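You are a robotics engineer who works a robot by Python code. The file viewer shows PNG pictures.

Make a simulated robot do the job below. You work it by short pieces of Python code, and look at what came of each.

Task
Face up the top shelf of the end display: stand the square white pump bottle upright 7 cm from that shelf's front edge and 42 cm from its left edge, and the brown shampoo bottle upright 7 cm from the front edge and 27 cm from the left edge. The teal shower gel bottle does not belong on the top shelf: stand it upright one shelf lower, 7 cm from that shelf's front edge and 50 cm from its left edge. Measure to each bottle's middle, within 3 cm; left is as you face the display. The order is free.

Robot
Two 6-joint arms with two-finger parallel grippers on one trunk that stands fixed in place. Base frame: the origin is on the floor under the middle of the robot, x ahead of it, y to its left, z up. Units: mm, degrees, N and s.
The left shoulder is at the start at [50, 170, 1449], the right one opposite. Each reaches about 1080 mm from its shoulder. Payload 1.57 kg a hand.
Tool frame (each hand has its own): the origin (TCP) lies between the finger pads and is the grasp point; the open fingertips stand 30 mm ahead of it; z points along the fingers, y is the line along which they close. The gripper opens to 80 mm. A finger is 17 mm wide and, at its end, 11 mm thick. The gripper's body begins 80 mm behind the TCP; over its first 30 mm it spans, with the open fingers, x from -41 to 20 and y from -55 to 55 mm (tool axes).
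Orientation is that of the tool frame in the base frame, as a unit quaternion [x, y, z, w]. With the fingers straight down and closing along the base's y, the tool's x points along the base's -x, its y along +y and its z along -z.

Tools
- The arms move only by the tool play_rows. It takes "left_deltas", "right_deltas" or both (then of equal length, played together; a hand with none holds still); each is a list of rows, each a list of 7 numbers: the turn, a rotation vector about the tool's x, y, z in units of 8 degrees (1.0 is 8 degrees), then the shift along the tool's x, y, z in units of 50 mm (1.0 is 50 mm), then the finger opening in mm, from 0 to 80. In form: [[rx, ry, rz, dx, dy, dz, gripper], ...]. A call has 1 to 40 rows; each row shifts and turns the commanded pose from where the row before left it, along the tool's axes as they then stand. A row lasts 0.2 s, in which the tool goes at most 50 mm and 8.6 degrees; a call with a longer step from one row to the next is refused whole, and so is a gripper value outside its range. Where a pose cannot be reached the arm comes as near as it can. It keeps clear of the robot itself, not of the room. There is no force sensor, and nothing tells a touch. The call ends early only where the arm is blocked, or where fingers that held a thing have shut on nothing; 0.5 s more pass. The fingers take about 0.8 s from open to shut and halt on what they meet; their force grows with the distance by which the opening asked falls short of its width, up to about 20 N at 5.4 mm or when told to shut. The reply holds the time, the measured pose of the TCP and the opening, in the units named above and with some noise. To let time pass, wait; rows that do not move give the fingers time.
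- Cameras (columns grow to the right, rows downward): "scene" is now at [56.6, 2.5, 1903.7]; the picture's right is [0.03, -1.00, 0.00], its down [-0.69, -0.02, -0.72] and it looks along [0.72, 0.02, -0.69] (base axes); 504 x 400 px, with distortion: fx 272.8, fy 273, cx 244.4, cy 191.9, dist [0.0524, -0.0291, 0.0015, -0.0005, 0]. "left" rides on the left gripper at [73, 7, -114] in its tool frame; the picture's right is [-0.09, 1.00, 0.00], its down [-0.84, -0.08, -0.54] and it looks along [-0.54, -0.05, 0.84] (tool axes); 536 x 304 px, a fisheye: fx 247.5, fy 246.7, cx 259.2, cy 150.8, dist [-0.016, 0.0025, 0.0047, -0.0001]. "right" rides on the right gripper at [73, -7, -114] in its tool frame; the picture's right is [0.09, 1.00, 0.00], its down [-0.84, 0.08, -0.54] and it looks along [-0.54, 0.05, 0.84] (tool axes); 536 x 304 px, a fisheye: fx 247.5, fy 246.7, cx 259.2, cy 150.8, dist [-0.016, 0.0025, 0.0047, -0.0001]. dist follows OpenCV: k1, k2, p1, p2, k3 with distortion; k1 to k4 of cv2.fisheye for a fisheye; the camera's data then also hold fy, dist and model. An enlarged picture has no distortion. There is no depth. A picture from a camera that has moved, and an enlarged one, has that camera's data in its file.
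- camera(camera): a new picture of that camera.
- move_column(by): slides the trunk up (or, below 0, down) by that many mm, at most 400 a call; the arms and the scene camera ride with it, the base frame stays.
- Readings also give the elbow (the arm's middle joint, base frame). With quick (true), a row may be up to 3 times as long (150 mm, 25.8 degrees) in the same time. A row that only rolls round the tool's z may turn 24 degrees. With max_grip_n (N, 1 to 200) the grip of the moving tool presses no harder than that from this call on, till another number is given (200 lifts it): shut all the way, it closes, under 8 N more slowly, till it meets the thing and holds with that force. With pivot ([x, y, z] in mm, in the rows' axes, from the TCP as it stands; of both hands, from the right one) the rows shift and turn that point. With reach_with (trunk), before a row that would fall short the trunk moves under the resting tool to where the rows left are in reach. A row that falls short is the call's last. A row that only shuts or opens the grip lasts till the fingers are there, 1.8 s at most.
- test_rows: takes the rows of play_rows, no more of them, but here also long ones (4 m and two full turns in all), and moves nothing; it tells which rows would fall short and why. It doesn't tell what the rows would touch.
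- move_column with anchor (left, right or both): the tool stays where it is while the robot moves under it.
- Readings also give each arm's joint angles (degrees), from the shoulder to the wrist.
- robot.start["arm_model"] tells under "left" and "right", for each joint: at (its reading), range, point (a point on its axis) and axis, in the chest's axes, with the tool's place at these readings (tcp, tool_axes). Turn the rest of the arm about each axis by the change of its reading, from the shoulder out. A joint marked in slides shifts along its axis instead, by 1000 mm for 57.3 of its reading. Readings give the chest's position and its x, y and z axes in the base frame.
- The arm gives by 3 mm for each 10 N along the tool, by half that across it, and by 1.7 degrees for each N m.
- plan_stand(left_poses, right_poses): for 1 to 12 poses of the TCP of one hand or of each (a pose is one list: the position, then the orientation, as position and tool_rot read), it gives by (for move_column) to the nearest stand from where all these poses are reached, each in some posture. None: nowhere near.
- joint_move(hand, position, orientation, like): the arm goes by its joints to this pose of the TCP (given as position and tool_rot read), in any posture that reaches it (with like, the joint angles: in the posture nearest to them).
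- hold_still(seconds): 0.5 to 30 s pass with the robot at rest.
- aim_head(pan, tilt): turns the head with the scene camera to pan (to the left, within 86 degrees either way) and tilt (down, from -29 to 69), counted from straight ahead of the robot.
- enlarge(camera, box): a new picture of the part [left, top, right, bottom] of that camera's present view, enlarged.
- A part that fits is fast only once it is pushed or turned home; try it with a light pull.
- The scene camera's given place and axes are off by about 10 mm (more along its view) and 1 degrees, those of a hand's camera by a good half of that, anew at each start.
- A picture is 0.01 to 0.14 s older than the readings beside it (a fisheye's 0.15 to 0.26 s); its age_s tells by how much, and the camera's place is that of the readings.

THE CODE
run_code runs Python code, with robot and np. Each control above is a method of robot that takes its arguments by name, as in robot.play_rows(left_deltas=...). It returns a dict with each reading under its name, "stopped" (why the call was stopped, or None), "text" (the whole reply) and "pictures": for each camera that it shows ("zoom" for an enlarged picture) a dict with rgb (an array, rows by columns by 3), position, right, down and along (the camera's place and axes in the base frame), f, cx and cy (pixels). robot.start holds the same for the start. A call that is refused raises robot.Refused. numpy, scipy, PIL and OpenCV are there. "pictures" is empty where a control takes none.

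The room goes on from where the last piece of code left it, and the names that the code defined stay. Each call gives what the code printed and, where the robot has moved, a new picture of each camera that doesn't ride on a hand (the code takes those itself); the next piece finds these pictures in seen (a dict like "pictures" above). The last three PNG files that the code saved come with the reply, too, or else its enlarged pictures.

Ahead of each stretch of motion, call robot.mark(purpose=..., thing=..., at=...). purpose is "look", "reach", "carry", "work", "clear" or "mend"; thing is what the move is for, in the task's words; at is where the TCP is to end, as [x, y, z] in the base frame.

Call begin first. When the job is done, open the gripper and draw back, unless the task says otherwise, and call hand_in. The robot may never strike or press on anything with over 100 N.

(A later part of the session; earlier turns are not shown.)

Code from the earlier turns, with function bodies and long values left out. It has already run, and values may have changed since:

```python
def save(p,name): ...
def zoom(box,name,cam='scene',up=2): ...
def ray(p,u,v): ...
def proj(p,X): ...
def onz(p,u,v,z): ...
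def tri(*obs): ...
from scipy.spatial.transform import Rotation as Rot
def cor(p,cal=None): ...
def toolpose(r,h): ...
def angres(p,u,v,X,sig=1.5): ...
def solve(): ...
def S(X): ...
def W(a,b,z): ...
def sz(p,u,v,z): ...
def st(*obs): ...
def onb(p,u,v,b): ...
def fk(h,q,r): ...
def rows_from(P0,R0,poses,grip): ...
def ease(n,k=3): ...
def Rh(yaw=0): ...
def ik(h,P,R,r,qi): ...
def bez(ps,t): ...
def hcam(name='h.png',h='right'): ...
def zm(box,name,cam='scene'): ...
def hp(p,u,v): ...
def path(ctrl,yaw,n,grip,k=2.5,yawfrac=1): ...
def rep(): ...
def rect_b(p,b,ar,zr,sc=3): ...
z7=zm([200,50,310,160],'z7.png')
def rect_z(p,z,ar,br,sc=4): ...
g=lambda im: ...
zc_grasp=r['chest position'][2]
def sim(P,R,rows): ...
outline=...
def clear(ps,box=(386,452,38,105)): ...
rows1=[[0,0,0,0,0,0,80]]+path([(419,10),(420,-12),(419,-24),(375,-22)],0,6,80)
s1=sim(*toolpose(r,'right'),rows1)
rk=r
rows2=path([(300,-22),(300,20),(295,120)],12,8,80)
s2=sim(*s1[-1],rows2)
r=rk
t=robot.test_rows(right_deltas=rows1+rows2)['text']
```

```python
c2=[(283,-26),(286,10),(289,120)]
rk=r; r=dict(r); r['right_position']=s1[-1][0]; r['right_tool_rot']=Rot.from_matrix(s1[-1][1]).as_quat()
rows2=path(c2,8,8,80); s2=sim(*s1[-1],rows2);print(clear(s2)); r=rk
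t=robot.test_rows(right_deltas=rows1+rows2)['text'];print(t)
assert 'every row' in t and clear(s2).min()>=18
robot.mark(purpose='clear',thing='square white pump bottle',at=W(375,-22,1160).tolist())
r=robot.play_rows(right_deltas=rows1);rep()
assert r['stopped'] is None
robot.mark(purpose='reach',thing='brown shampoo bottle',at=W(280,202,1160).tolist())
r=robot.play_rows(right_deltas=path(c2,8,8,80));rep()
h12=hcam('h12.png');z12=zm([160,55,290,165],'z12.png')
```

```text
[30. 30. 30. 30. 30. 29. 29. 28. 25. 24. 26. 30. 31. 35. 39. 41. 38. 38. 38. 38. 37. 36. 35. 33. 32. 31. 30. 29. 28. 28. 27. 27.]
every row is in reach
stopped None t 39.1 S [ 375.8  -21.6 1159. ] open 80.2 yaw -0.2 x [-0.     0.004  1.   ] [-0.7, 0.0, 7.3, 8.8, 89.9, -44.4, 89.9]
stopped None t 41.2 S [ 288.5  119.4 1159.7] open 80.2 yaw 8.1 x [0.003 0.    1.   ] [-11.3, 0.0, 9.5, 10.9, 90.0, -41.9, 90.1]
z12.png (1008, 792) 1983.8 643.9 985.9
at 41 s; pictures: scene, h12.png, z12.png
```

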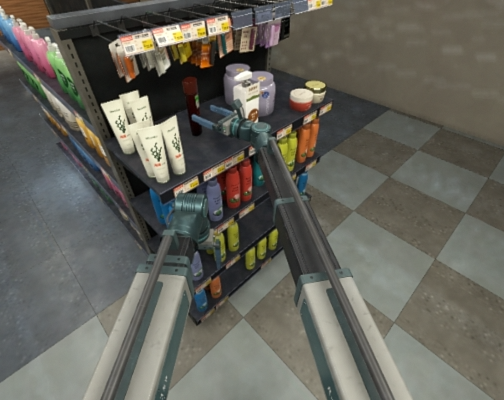

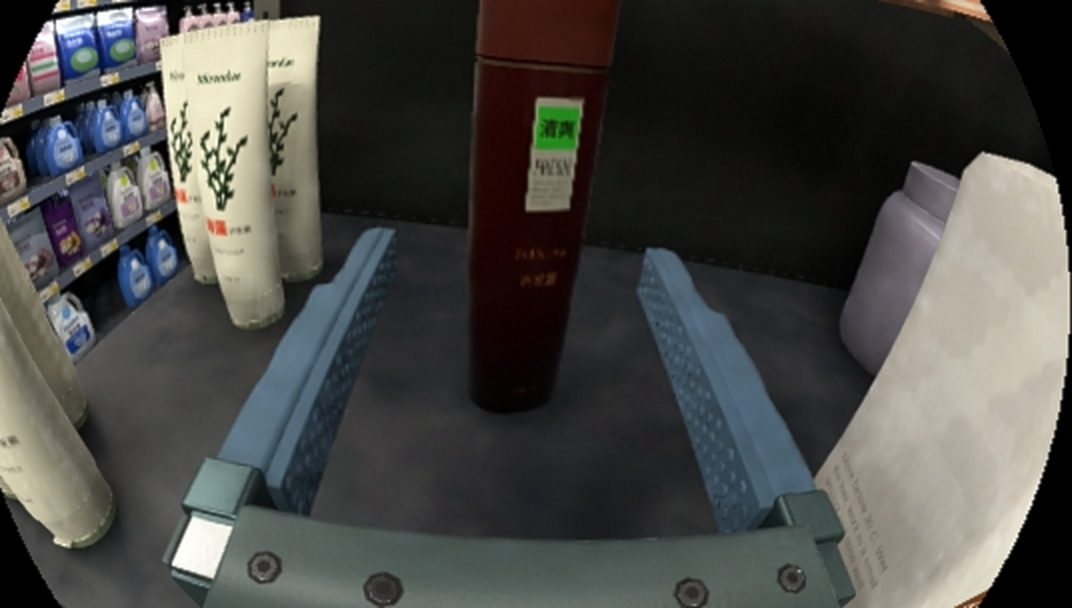

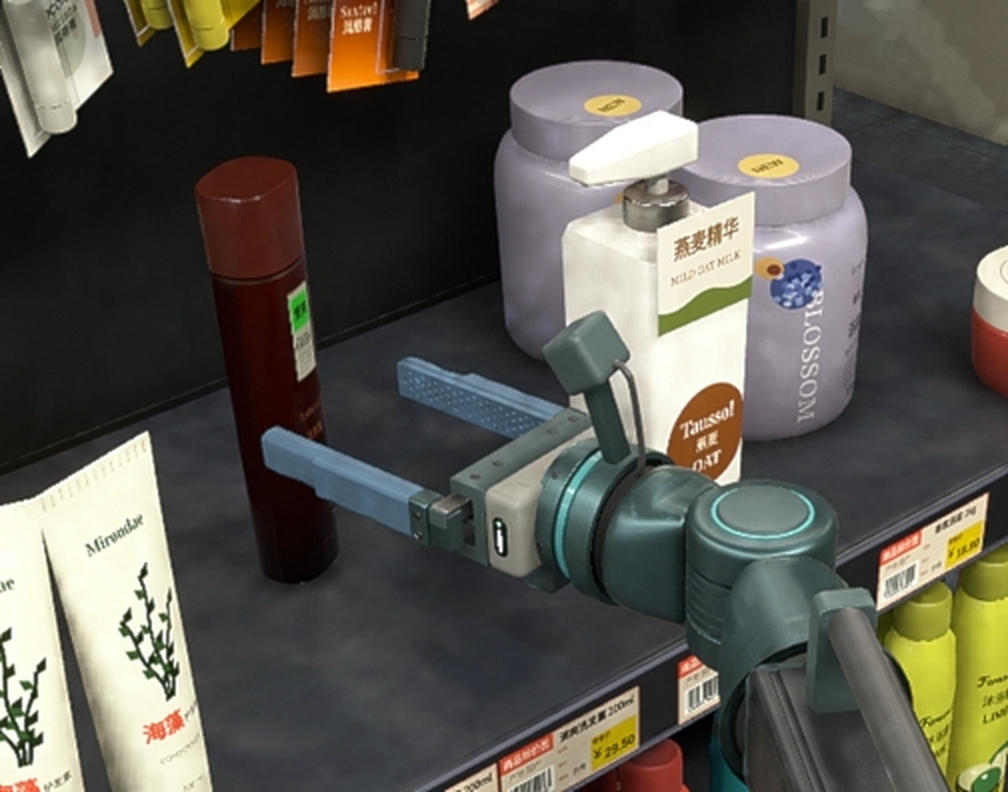

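```python
e1=onb(*hp(h12,471,210),198);e2=onb(*hp(h12,588,220),205);print(e1,e2,sz(*hp(h12,508,413),1052))
ac=(e1[0]+e2[0])/2; assert abs(ac-280)<4
rows=path([(ac,201)],10,6,80); c=clear(sim(*toolpose(r,'right'),rows));print(c)
t=robot.test_rows(right_deltas=rows)['text'];print(t); assert 'every row' in t and c.min()>=20
robot.mark(purpose='reach',thing='brown shampoo bottle',at=W(ac,201,1160).tolist())
r=robot.play_rows(right_deltas=rows+[[0,0,0,0,0,0,0]]);rep()
h13=hcam('h13.png');z13=zm([160,55,290,165],'z13.png')
```

```text
[ 255.5  198.  1153.2] [ 304.7  205.  1152.8] [ 280.6  185.5 1052. ]
[27. 27. 27. 27. 26. 26. 26. 26. 26. 26. 27. 27. 28. 28. 28. 28. 29. 29. 29. 29. 29. 30. 30. 30.]
every row is in reach
stopped None t 44.1 S [ 278.3  202.2 1158.7] open 49.7 yaw 10.2 x [0.001 0.002 1.   ] [-14.6, 0.0, 11.5, 12.9, 89.9, -40.7, 90.0]
z13.png (1008, 792) 1983.8 643.9 985.9
at 44 s; pictures: scene, h13.png, z13.png
```

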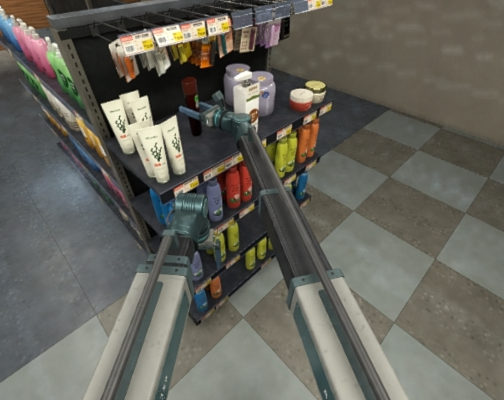

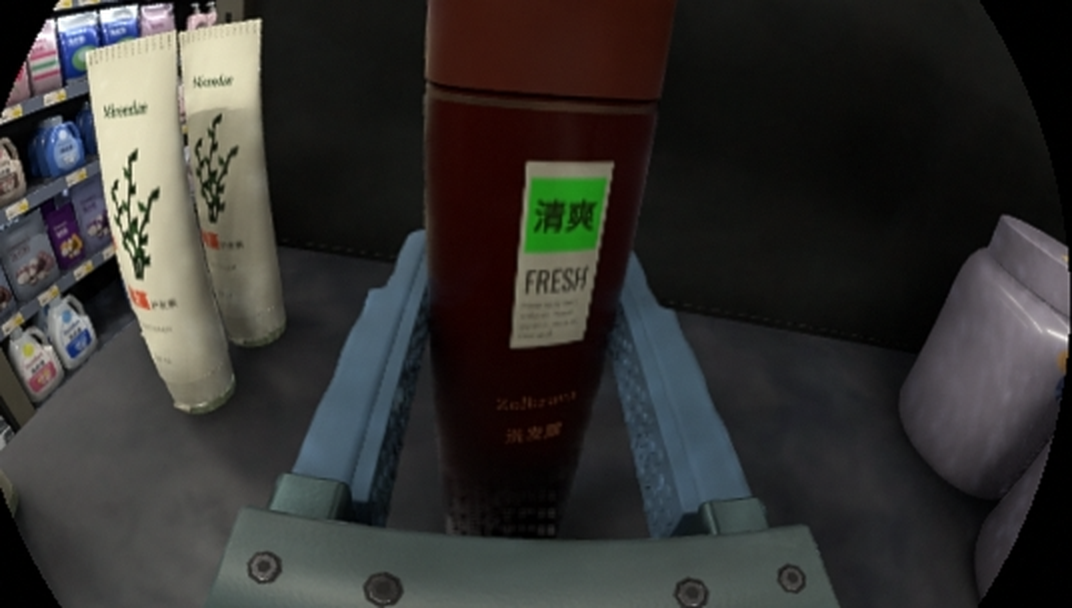

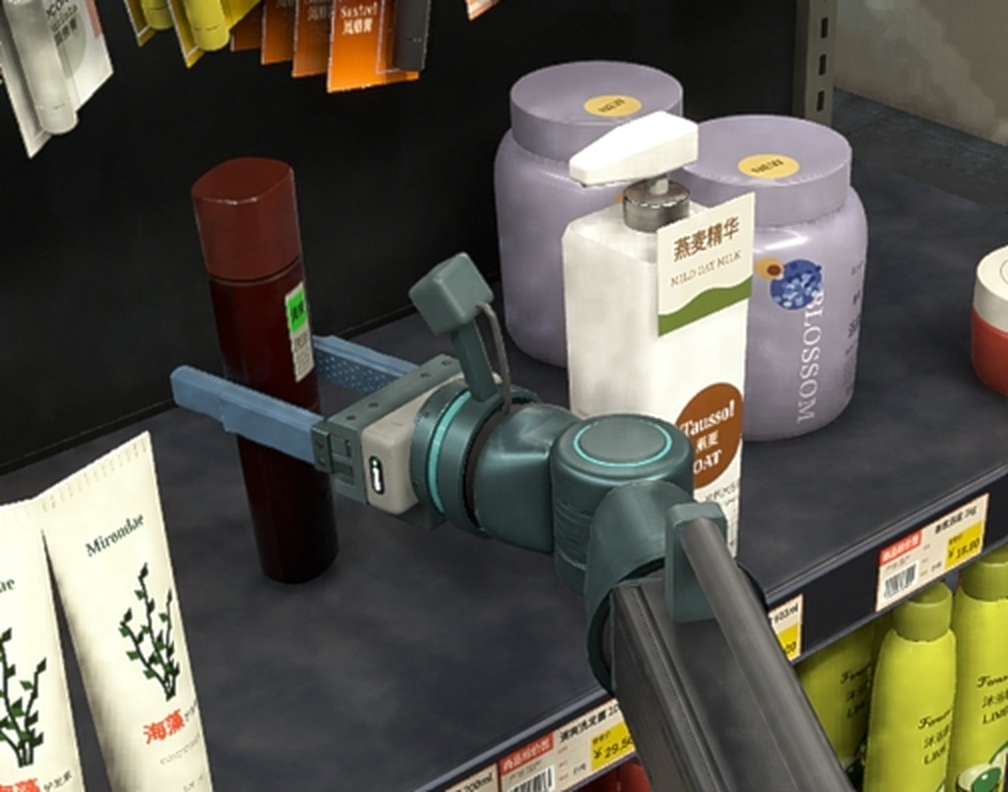

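```python
zc_grasp=r['chest position'][2]
robot.mark(purpose='carry',thing='brown shampoo bottle',at=W(269,73,1159).tolist())
r=robot.move_column(by=10);rep()
rows=path([(269,73)],-10,7,0); c=clear(sim(*toolpose(r,'right'),rows))
t=robot.test_rows(right_deltas=rows)['text'];print(t,c.min()); assert 'every row' in t and c.min()>=20 and r['right_opening']>45
r=robot.play_rows(right_deltas=rows);rep()
assert r['stopped'] is None and r['right_opening']>45
r=robot.move_column(by=-10.3);rep();print(r['chest position'],zc_grasp)
h14=hcam('h14.png');z14=zm([160,55,290,180],'z14.png')
```

```text
stopped None t 45.0 S [ 279.1  201.9 1170.5] open 49.7 yaw 10.4 x [-0.001  0.001  1.   ] [-14.6, 0.0, 11.5, 12.9, 90.1, -40.7, 89.7]
every row is in reach 31.0
stopped None t 47.2 S [ 269.6   71.  1170.1] open 49.7 yaw -10.4 x [0.003 0.001 1.   ] [-15.6, 0.0, 7.0, 8.4, 90.1, -19.1, 89.9]
stopped None t 48.0 S [ 267.7   71.2 1158.8] open 49.7 yaw -10.3 x [-0.001 -0.     1.   ] [-15.7, 0.0, 7.0, 8.4, 90.0, -19.1, 90.0]
[0.9, 0.6, 1159.8] 1160.3
z14.png (1008, 792) 1745.2 627.1 867.5
at 48 s; pictures: scene, h14.png, z14.png
```

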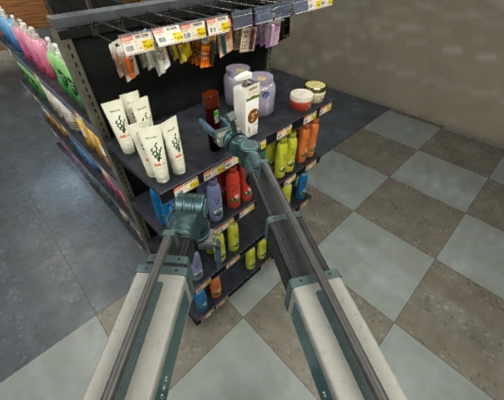

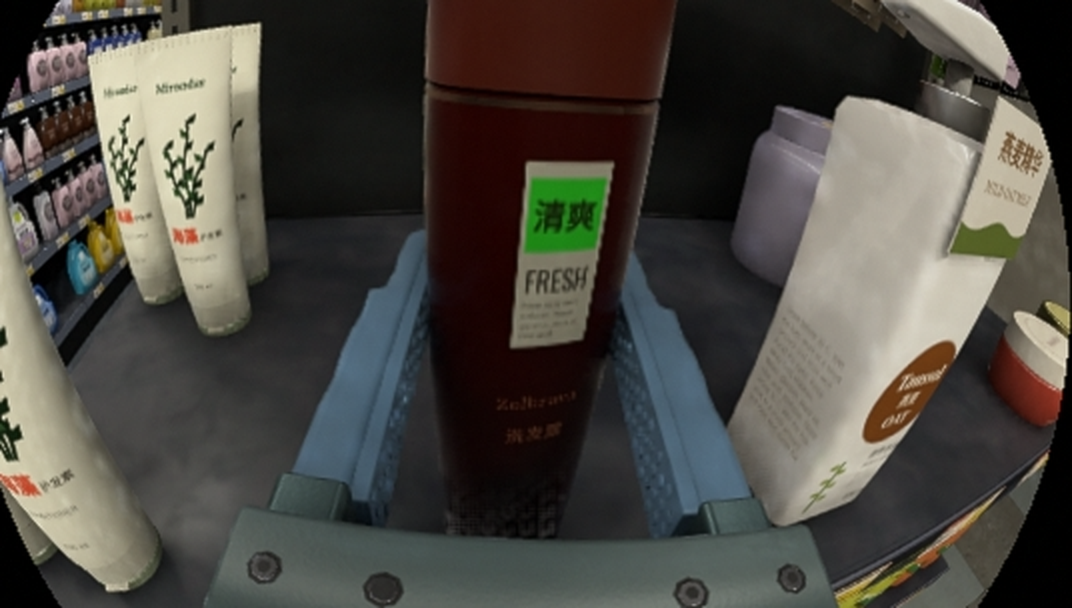

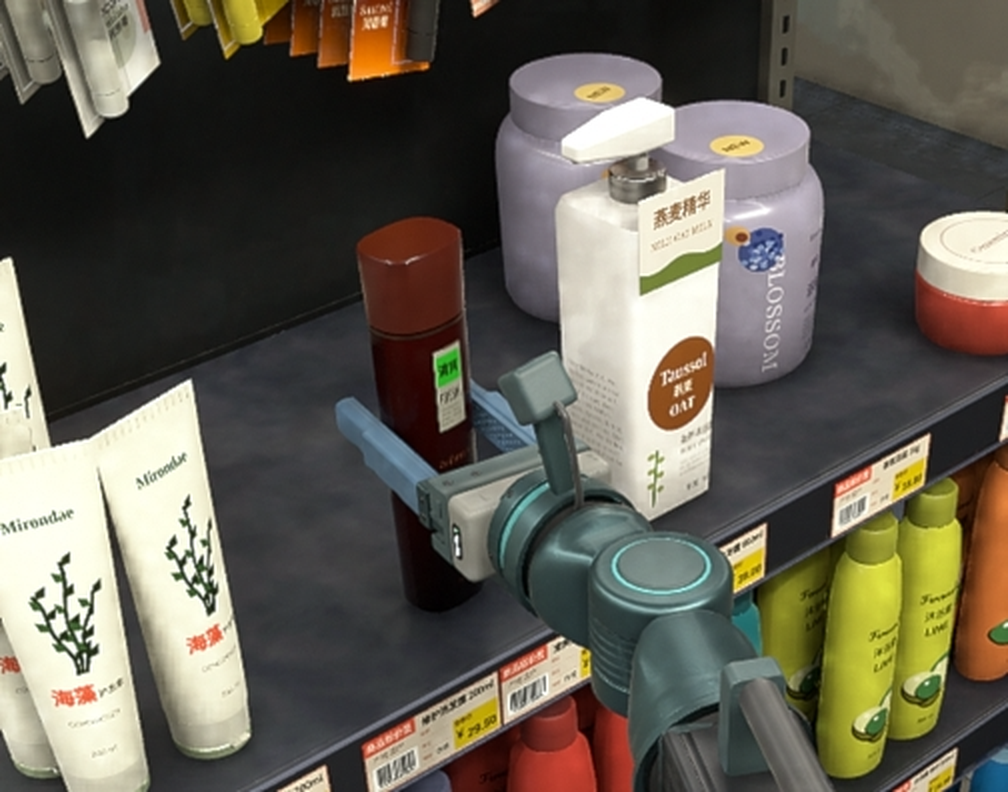

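```python
rows=[[0,0,0,0,0,0,80]]+path([(236,-105)],-10.3,8,80)
t=robot.test_rows(right_deltas=rows)['text'];print(t); assert 'every row' in t
robot.mark(purpose='clear',thing='brown shampoo bottle',at=W(236,-105,1159).tolist())
r=robot.play_rows(right_deltas=rows);rep()
h15=hcam('h15.png');z15=zm([160,55,290,180],'z15.png');z16=zm([90,20,350,250],'z16.png')
```

```text
every row is in reach
stopped None t 50.8 S [ 235.3 -104.8 1158.4] open 80.0 yaw -10.4 x [0.003 0.001 1.   ] [-8.9, 0.0, 2.3, 3.6, 89.7, -25.8, 90.3]
z15.png (1008, 792) 1745.2 627.1 867.5
z16.png (1008, 792) 949.4 586.5 590.1
at 51 s; pictures: scene, h15.png, z15.png, z16.png
```

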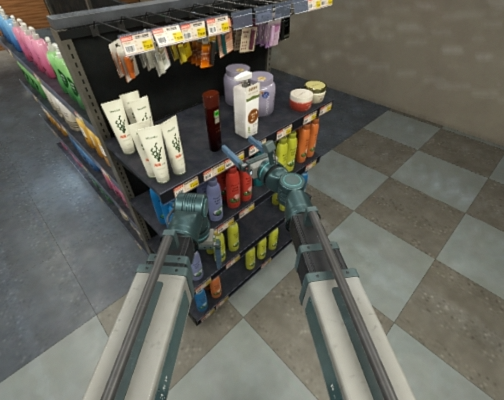

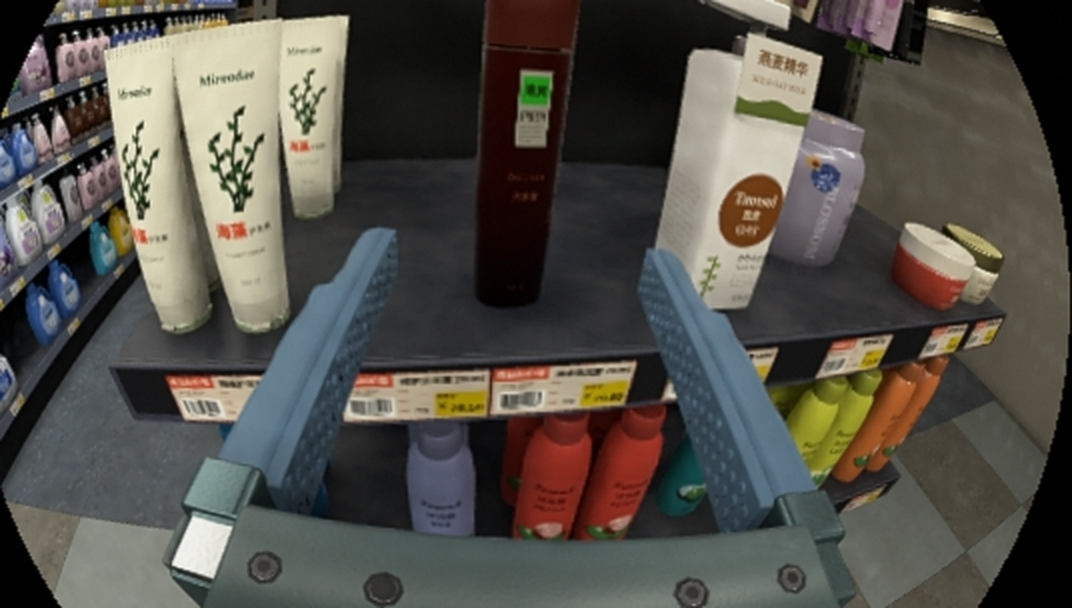

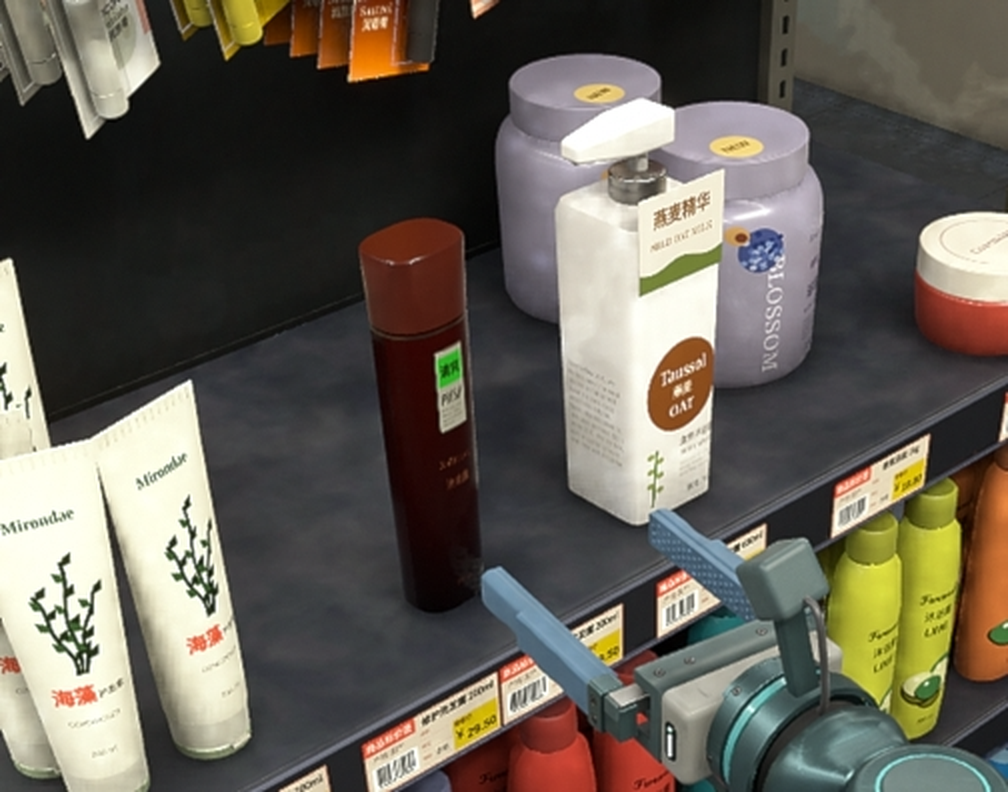

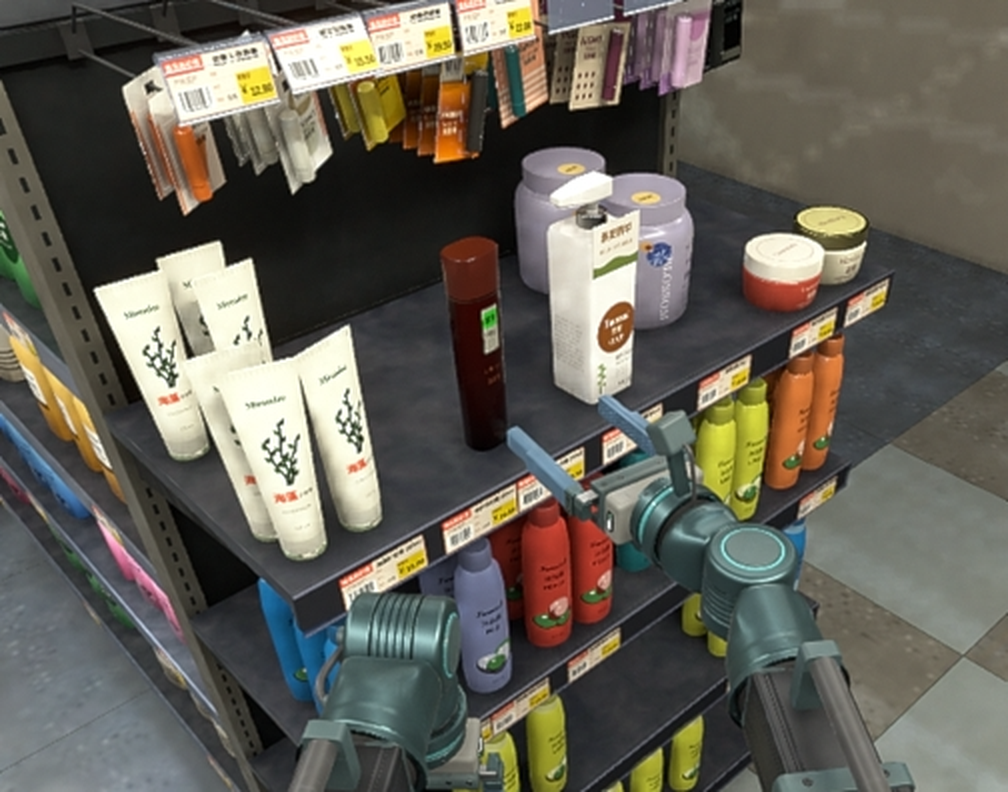

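```python
print('shelf corner',st((z16,293,602),hp(h15,110,367)))
print('brown top centre',sz(z15,411,241,1256))
print('pump base centre',(sz(z15,568,487,1053)+sz(z15,709,489,1053))/2)
print('teal cap',sz(z7,560,143,958),'teal base front',sz(z16,630,571,743))
print('jar stickers',sz(z15,736,146,1196.8),sz(z15,599,93,1196.8))
```

```text
shelf corner (array([  -3.8,    6.4, 1047.4]), [2.1, 2.1])
brown top centre [ 263.2   68.4 1256. ]
pump base centre [ 418.65   73.2  1053.  ]
teal cap [497.3  71.7 958. ] teal base front [476.1  60.7 743. ]
jar stickers [ 572.7  146.7 1196.8] [ 573.6  271.6 1196.8]
at 51 s; pictures: none, as the robot has not moved
```

Request:
hand_in()

```text
Handed in.
```

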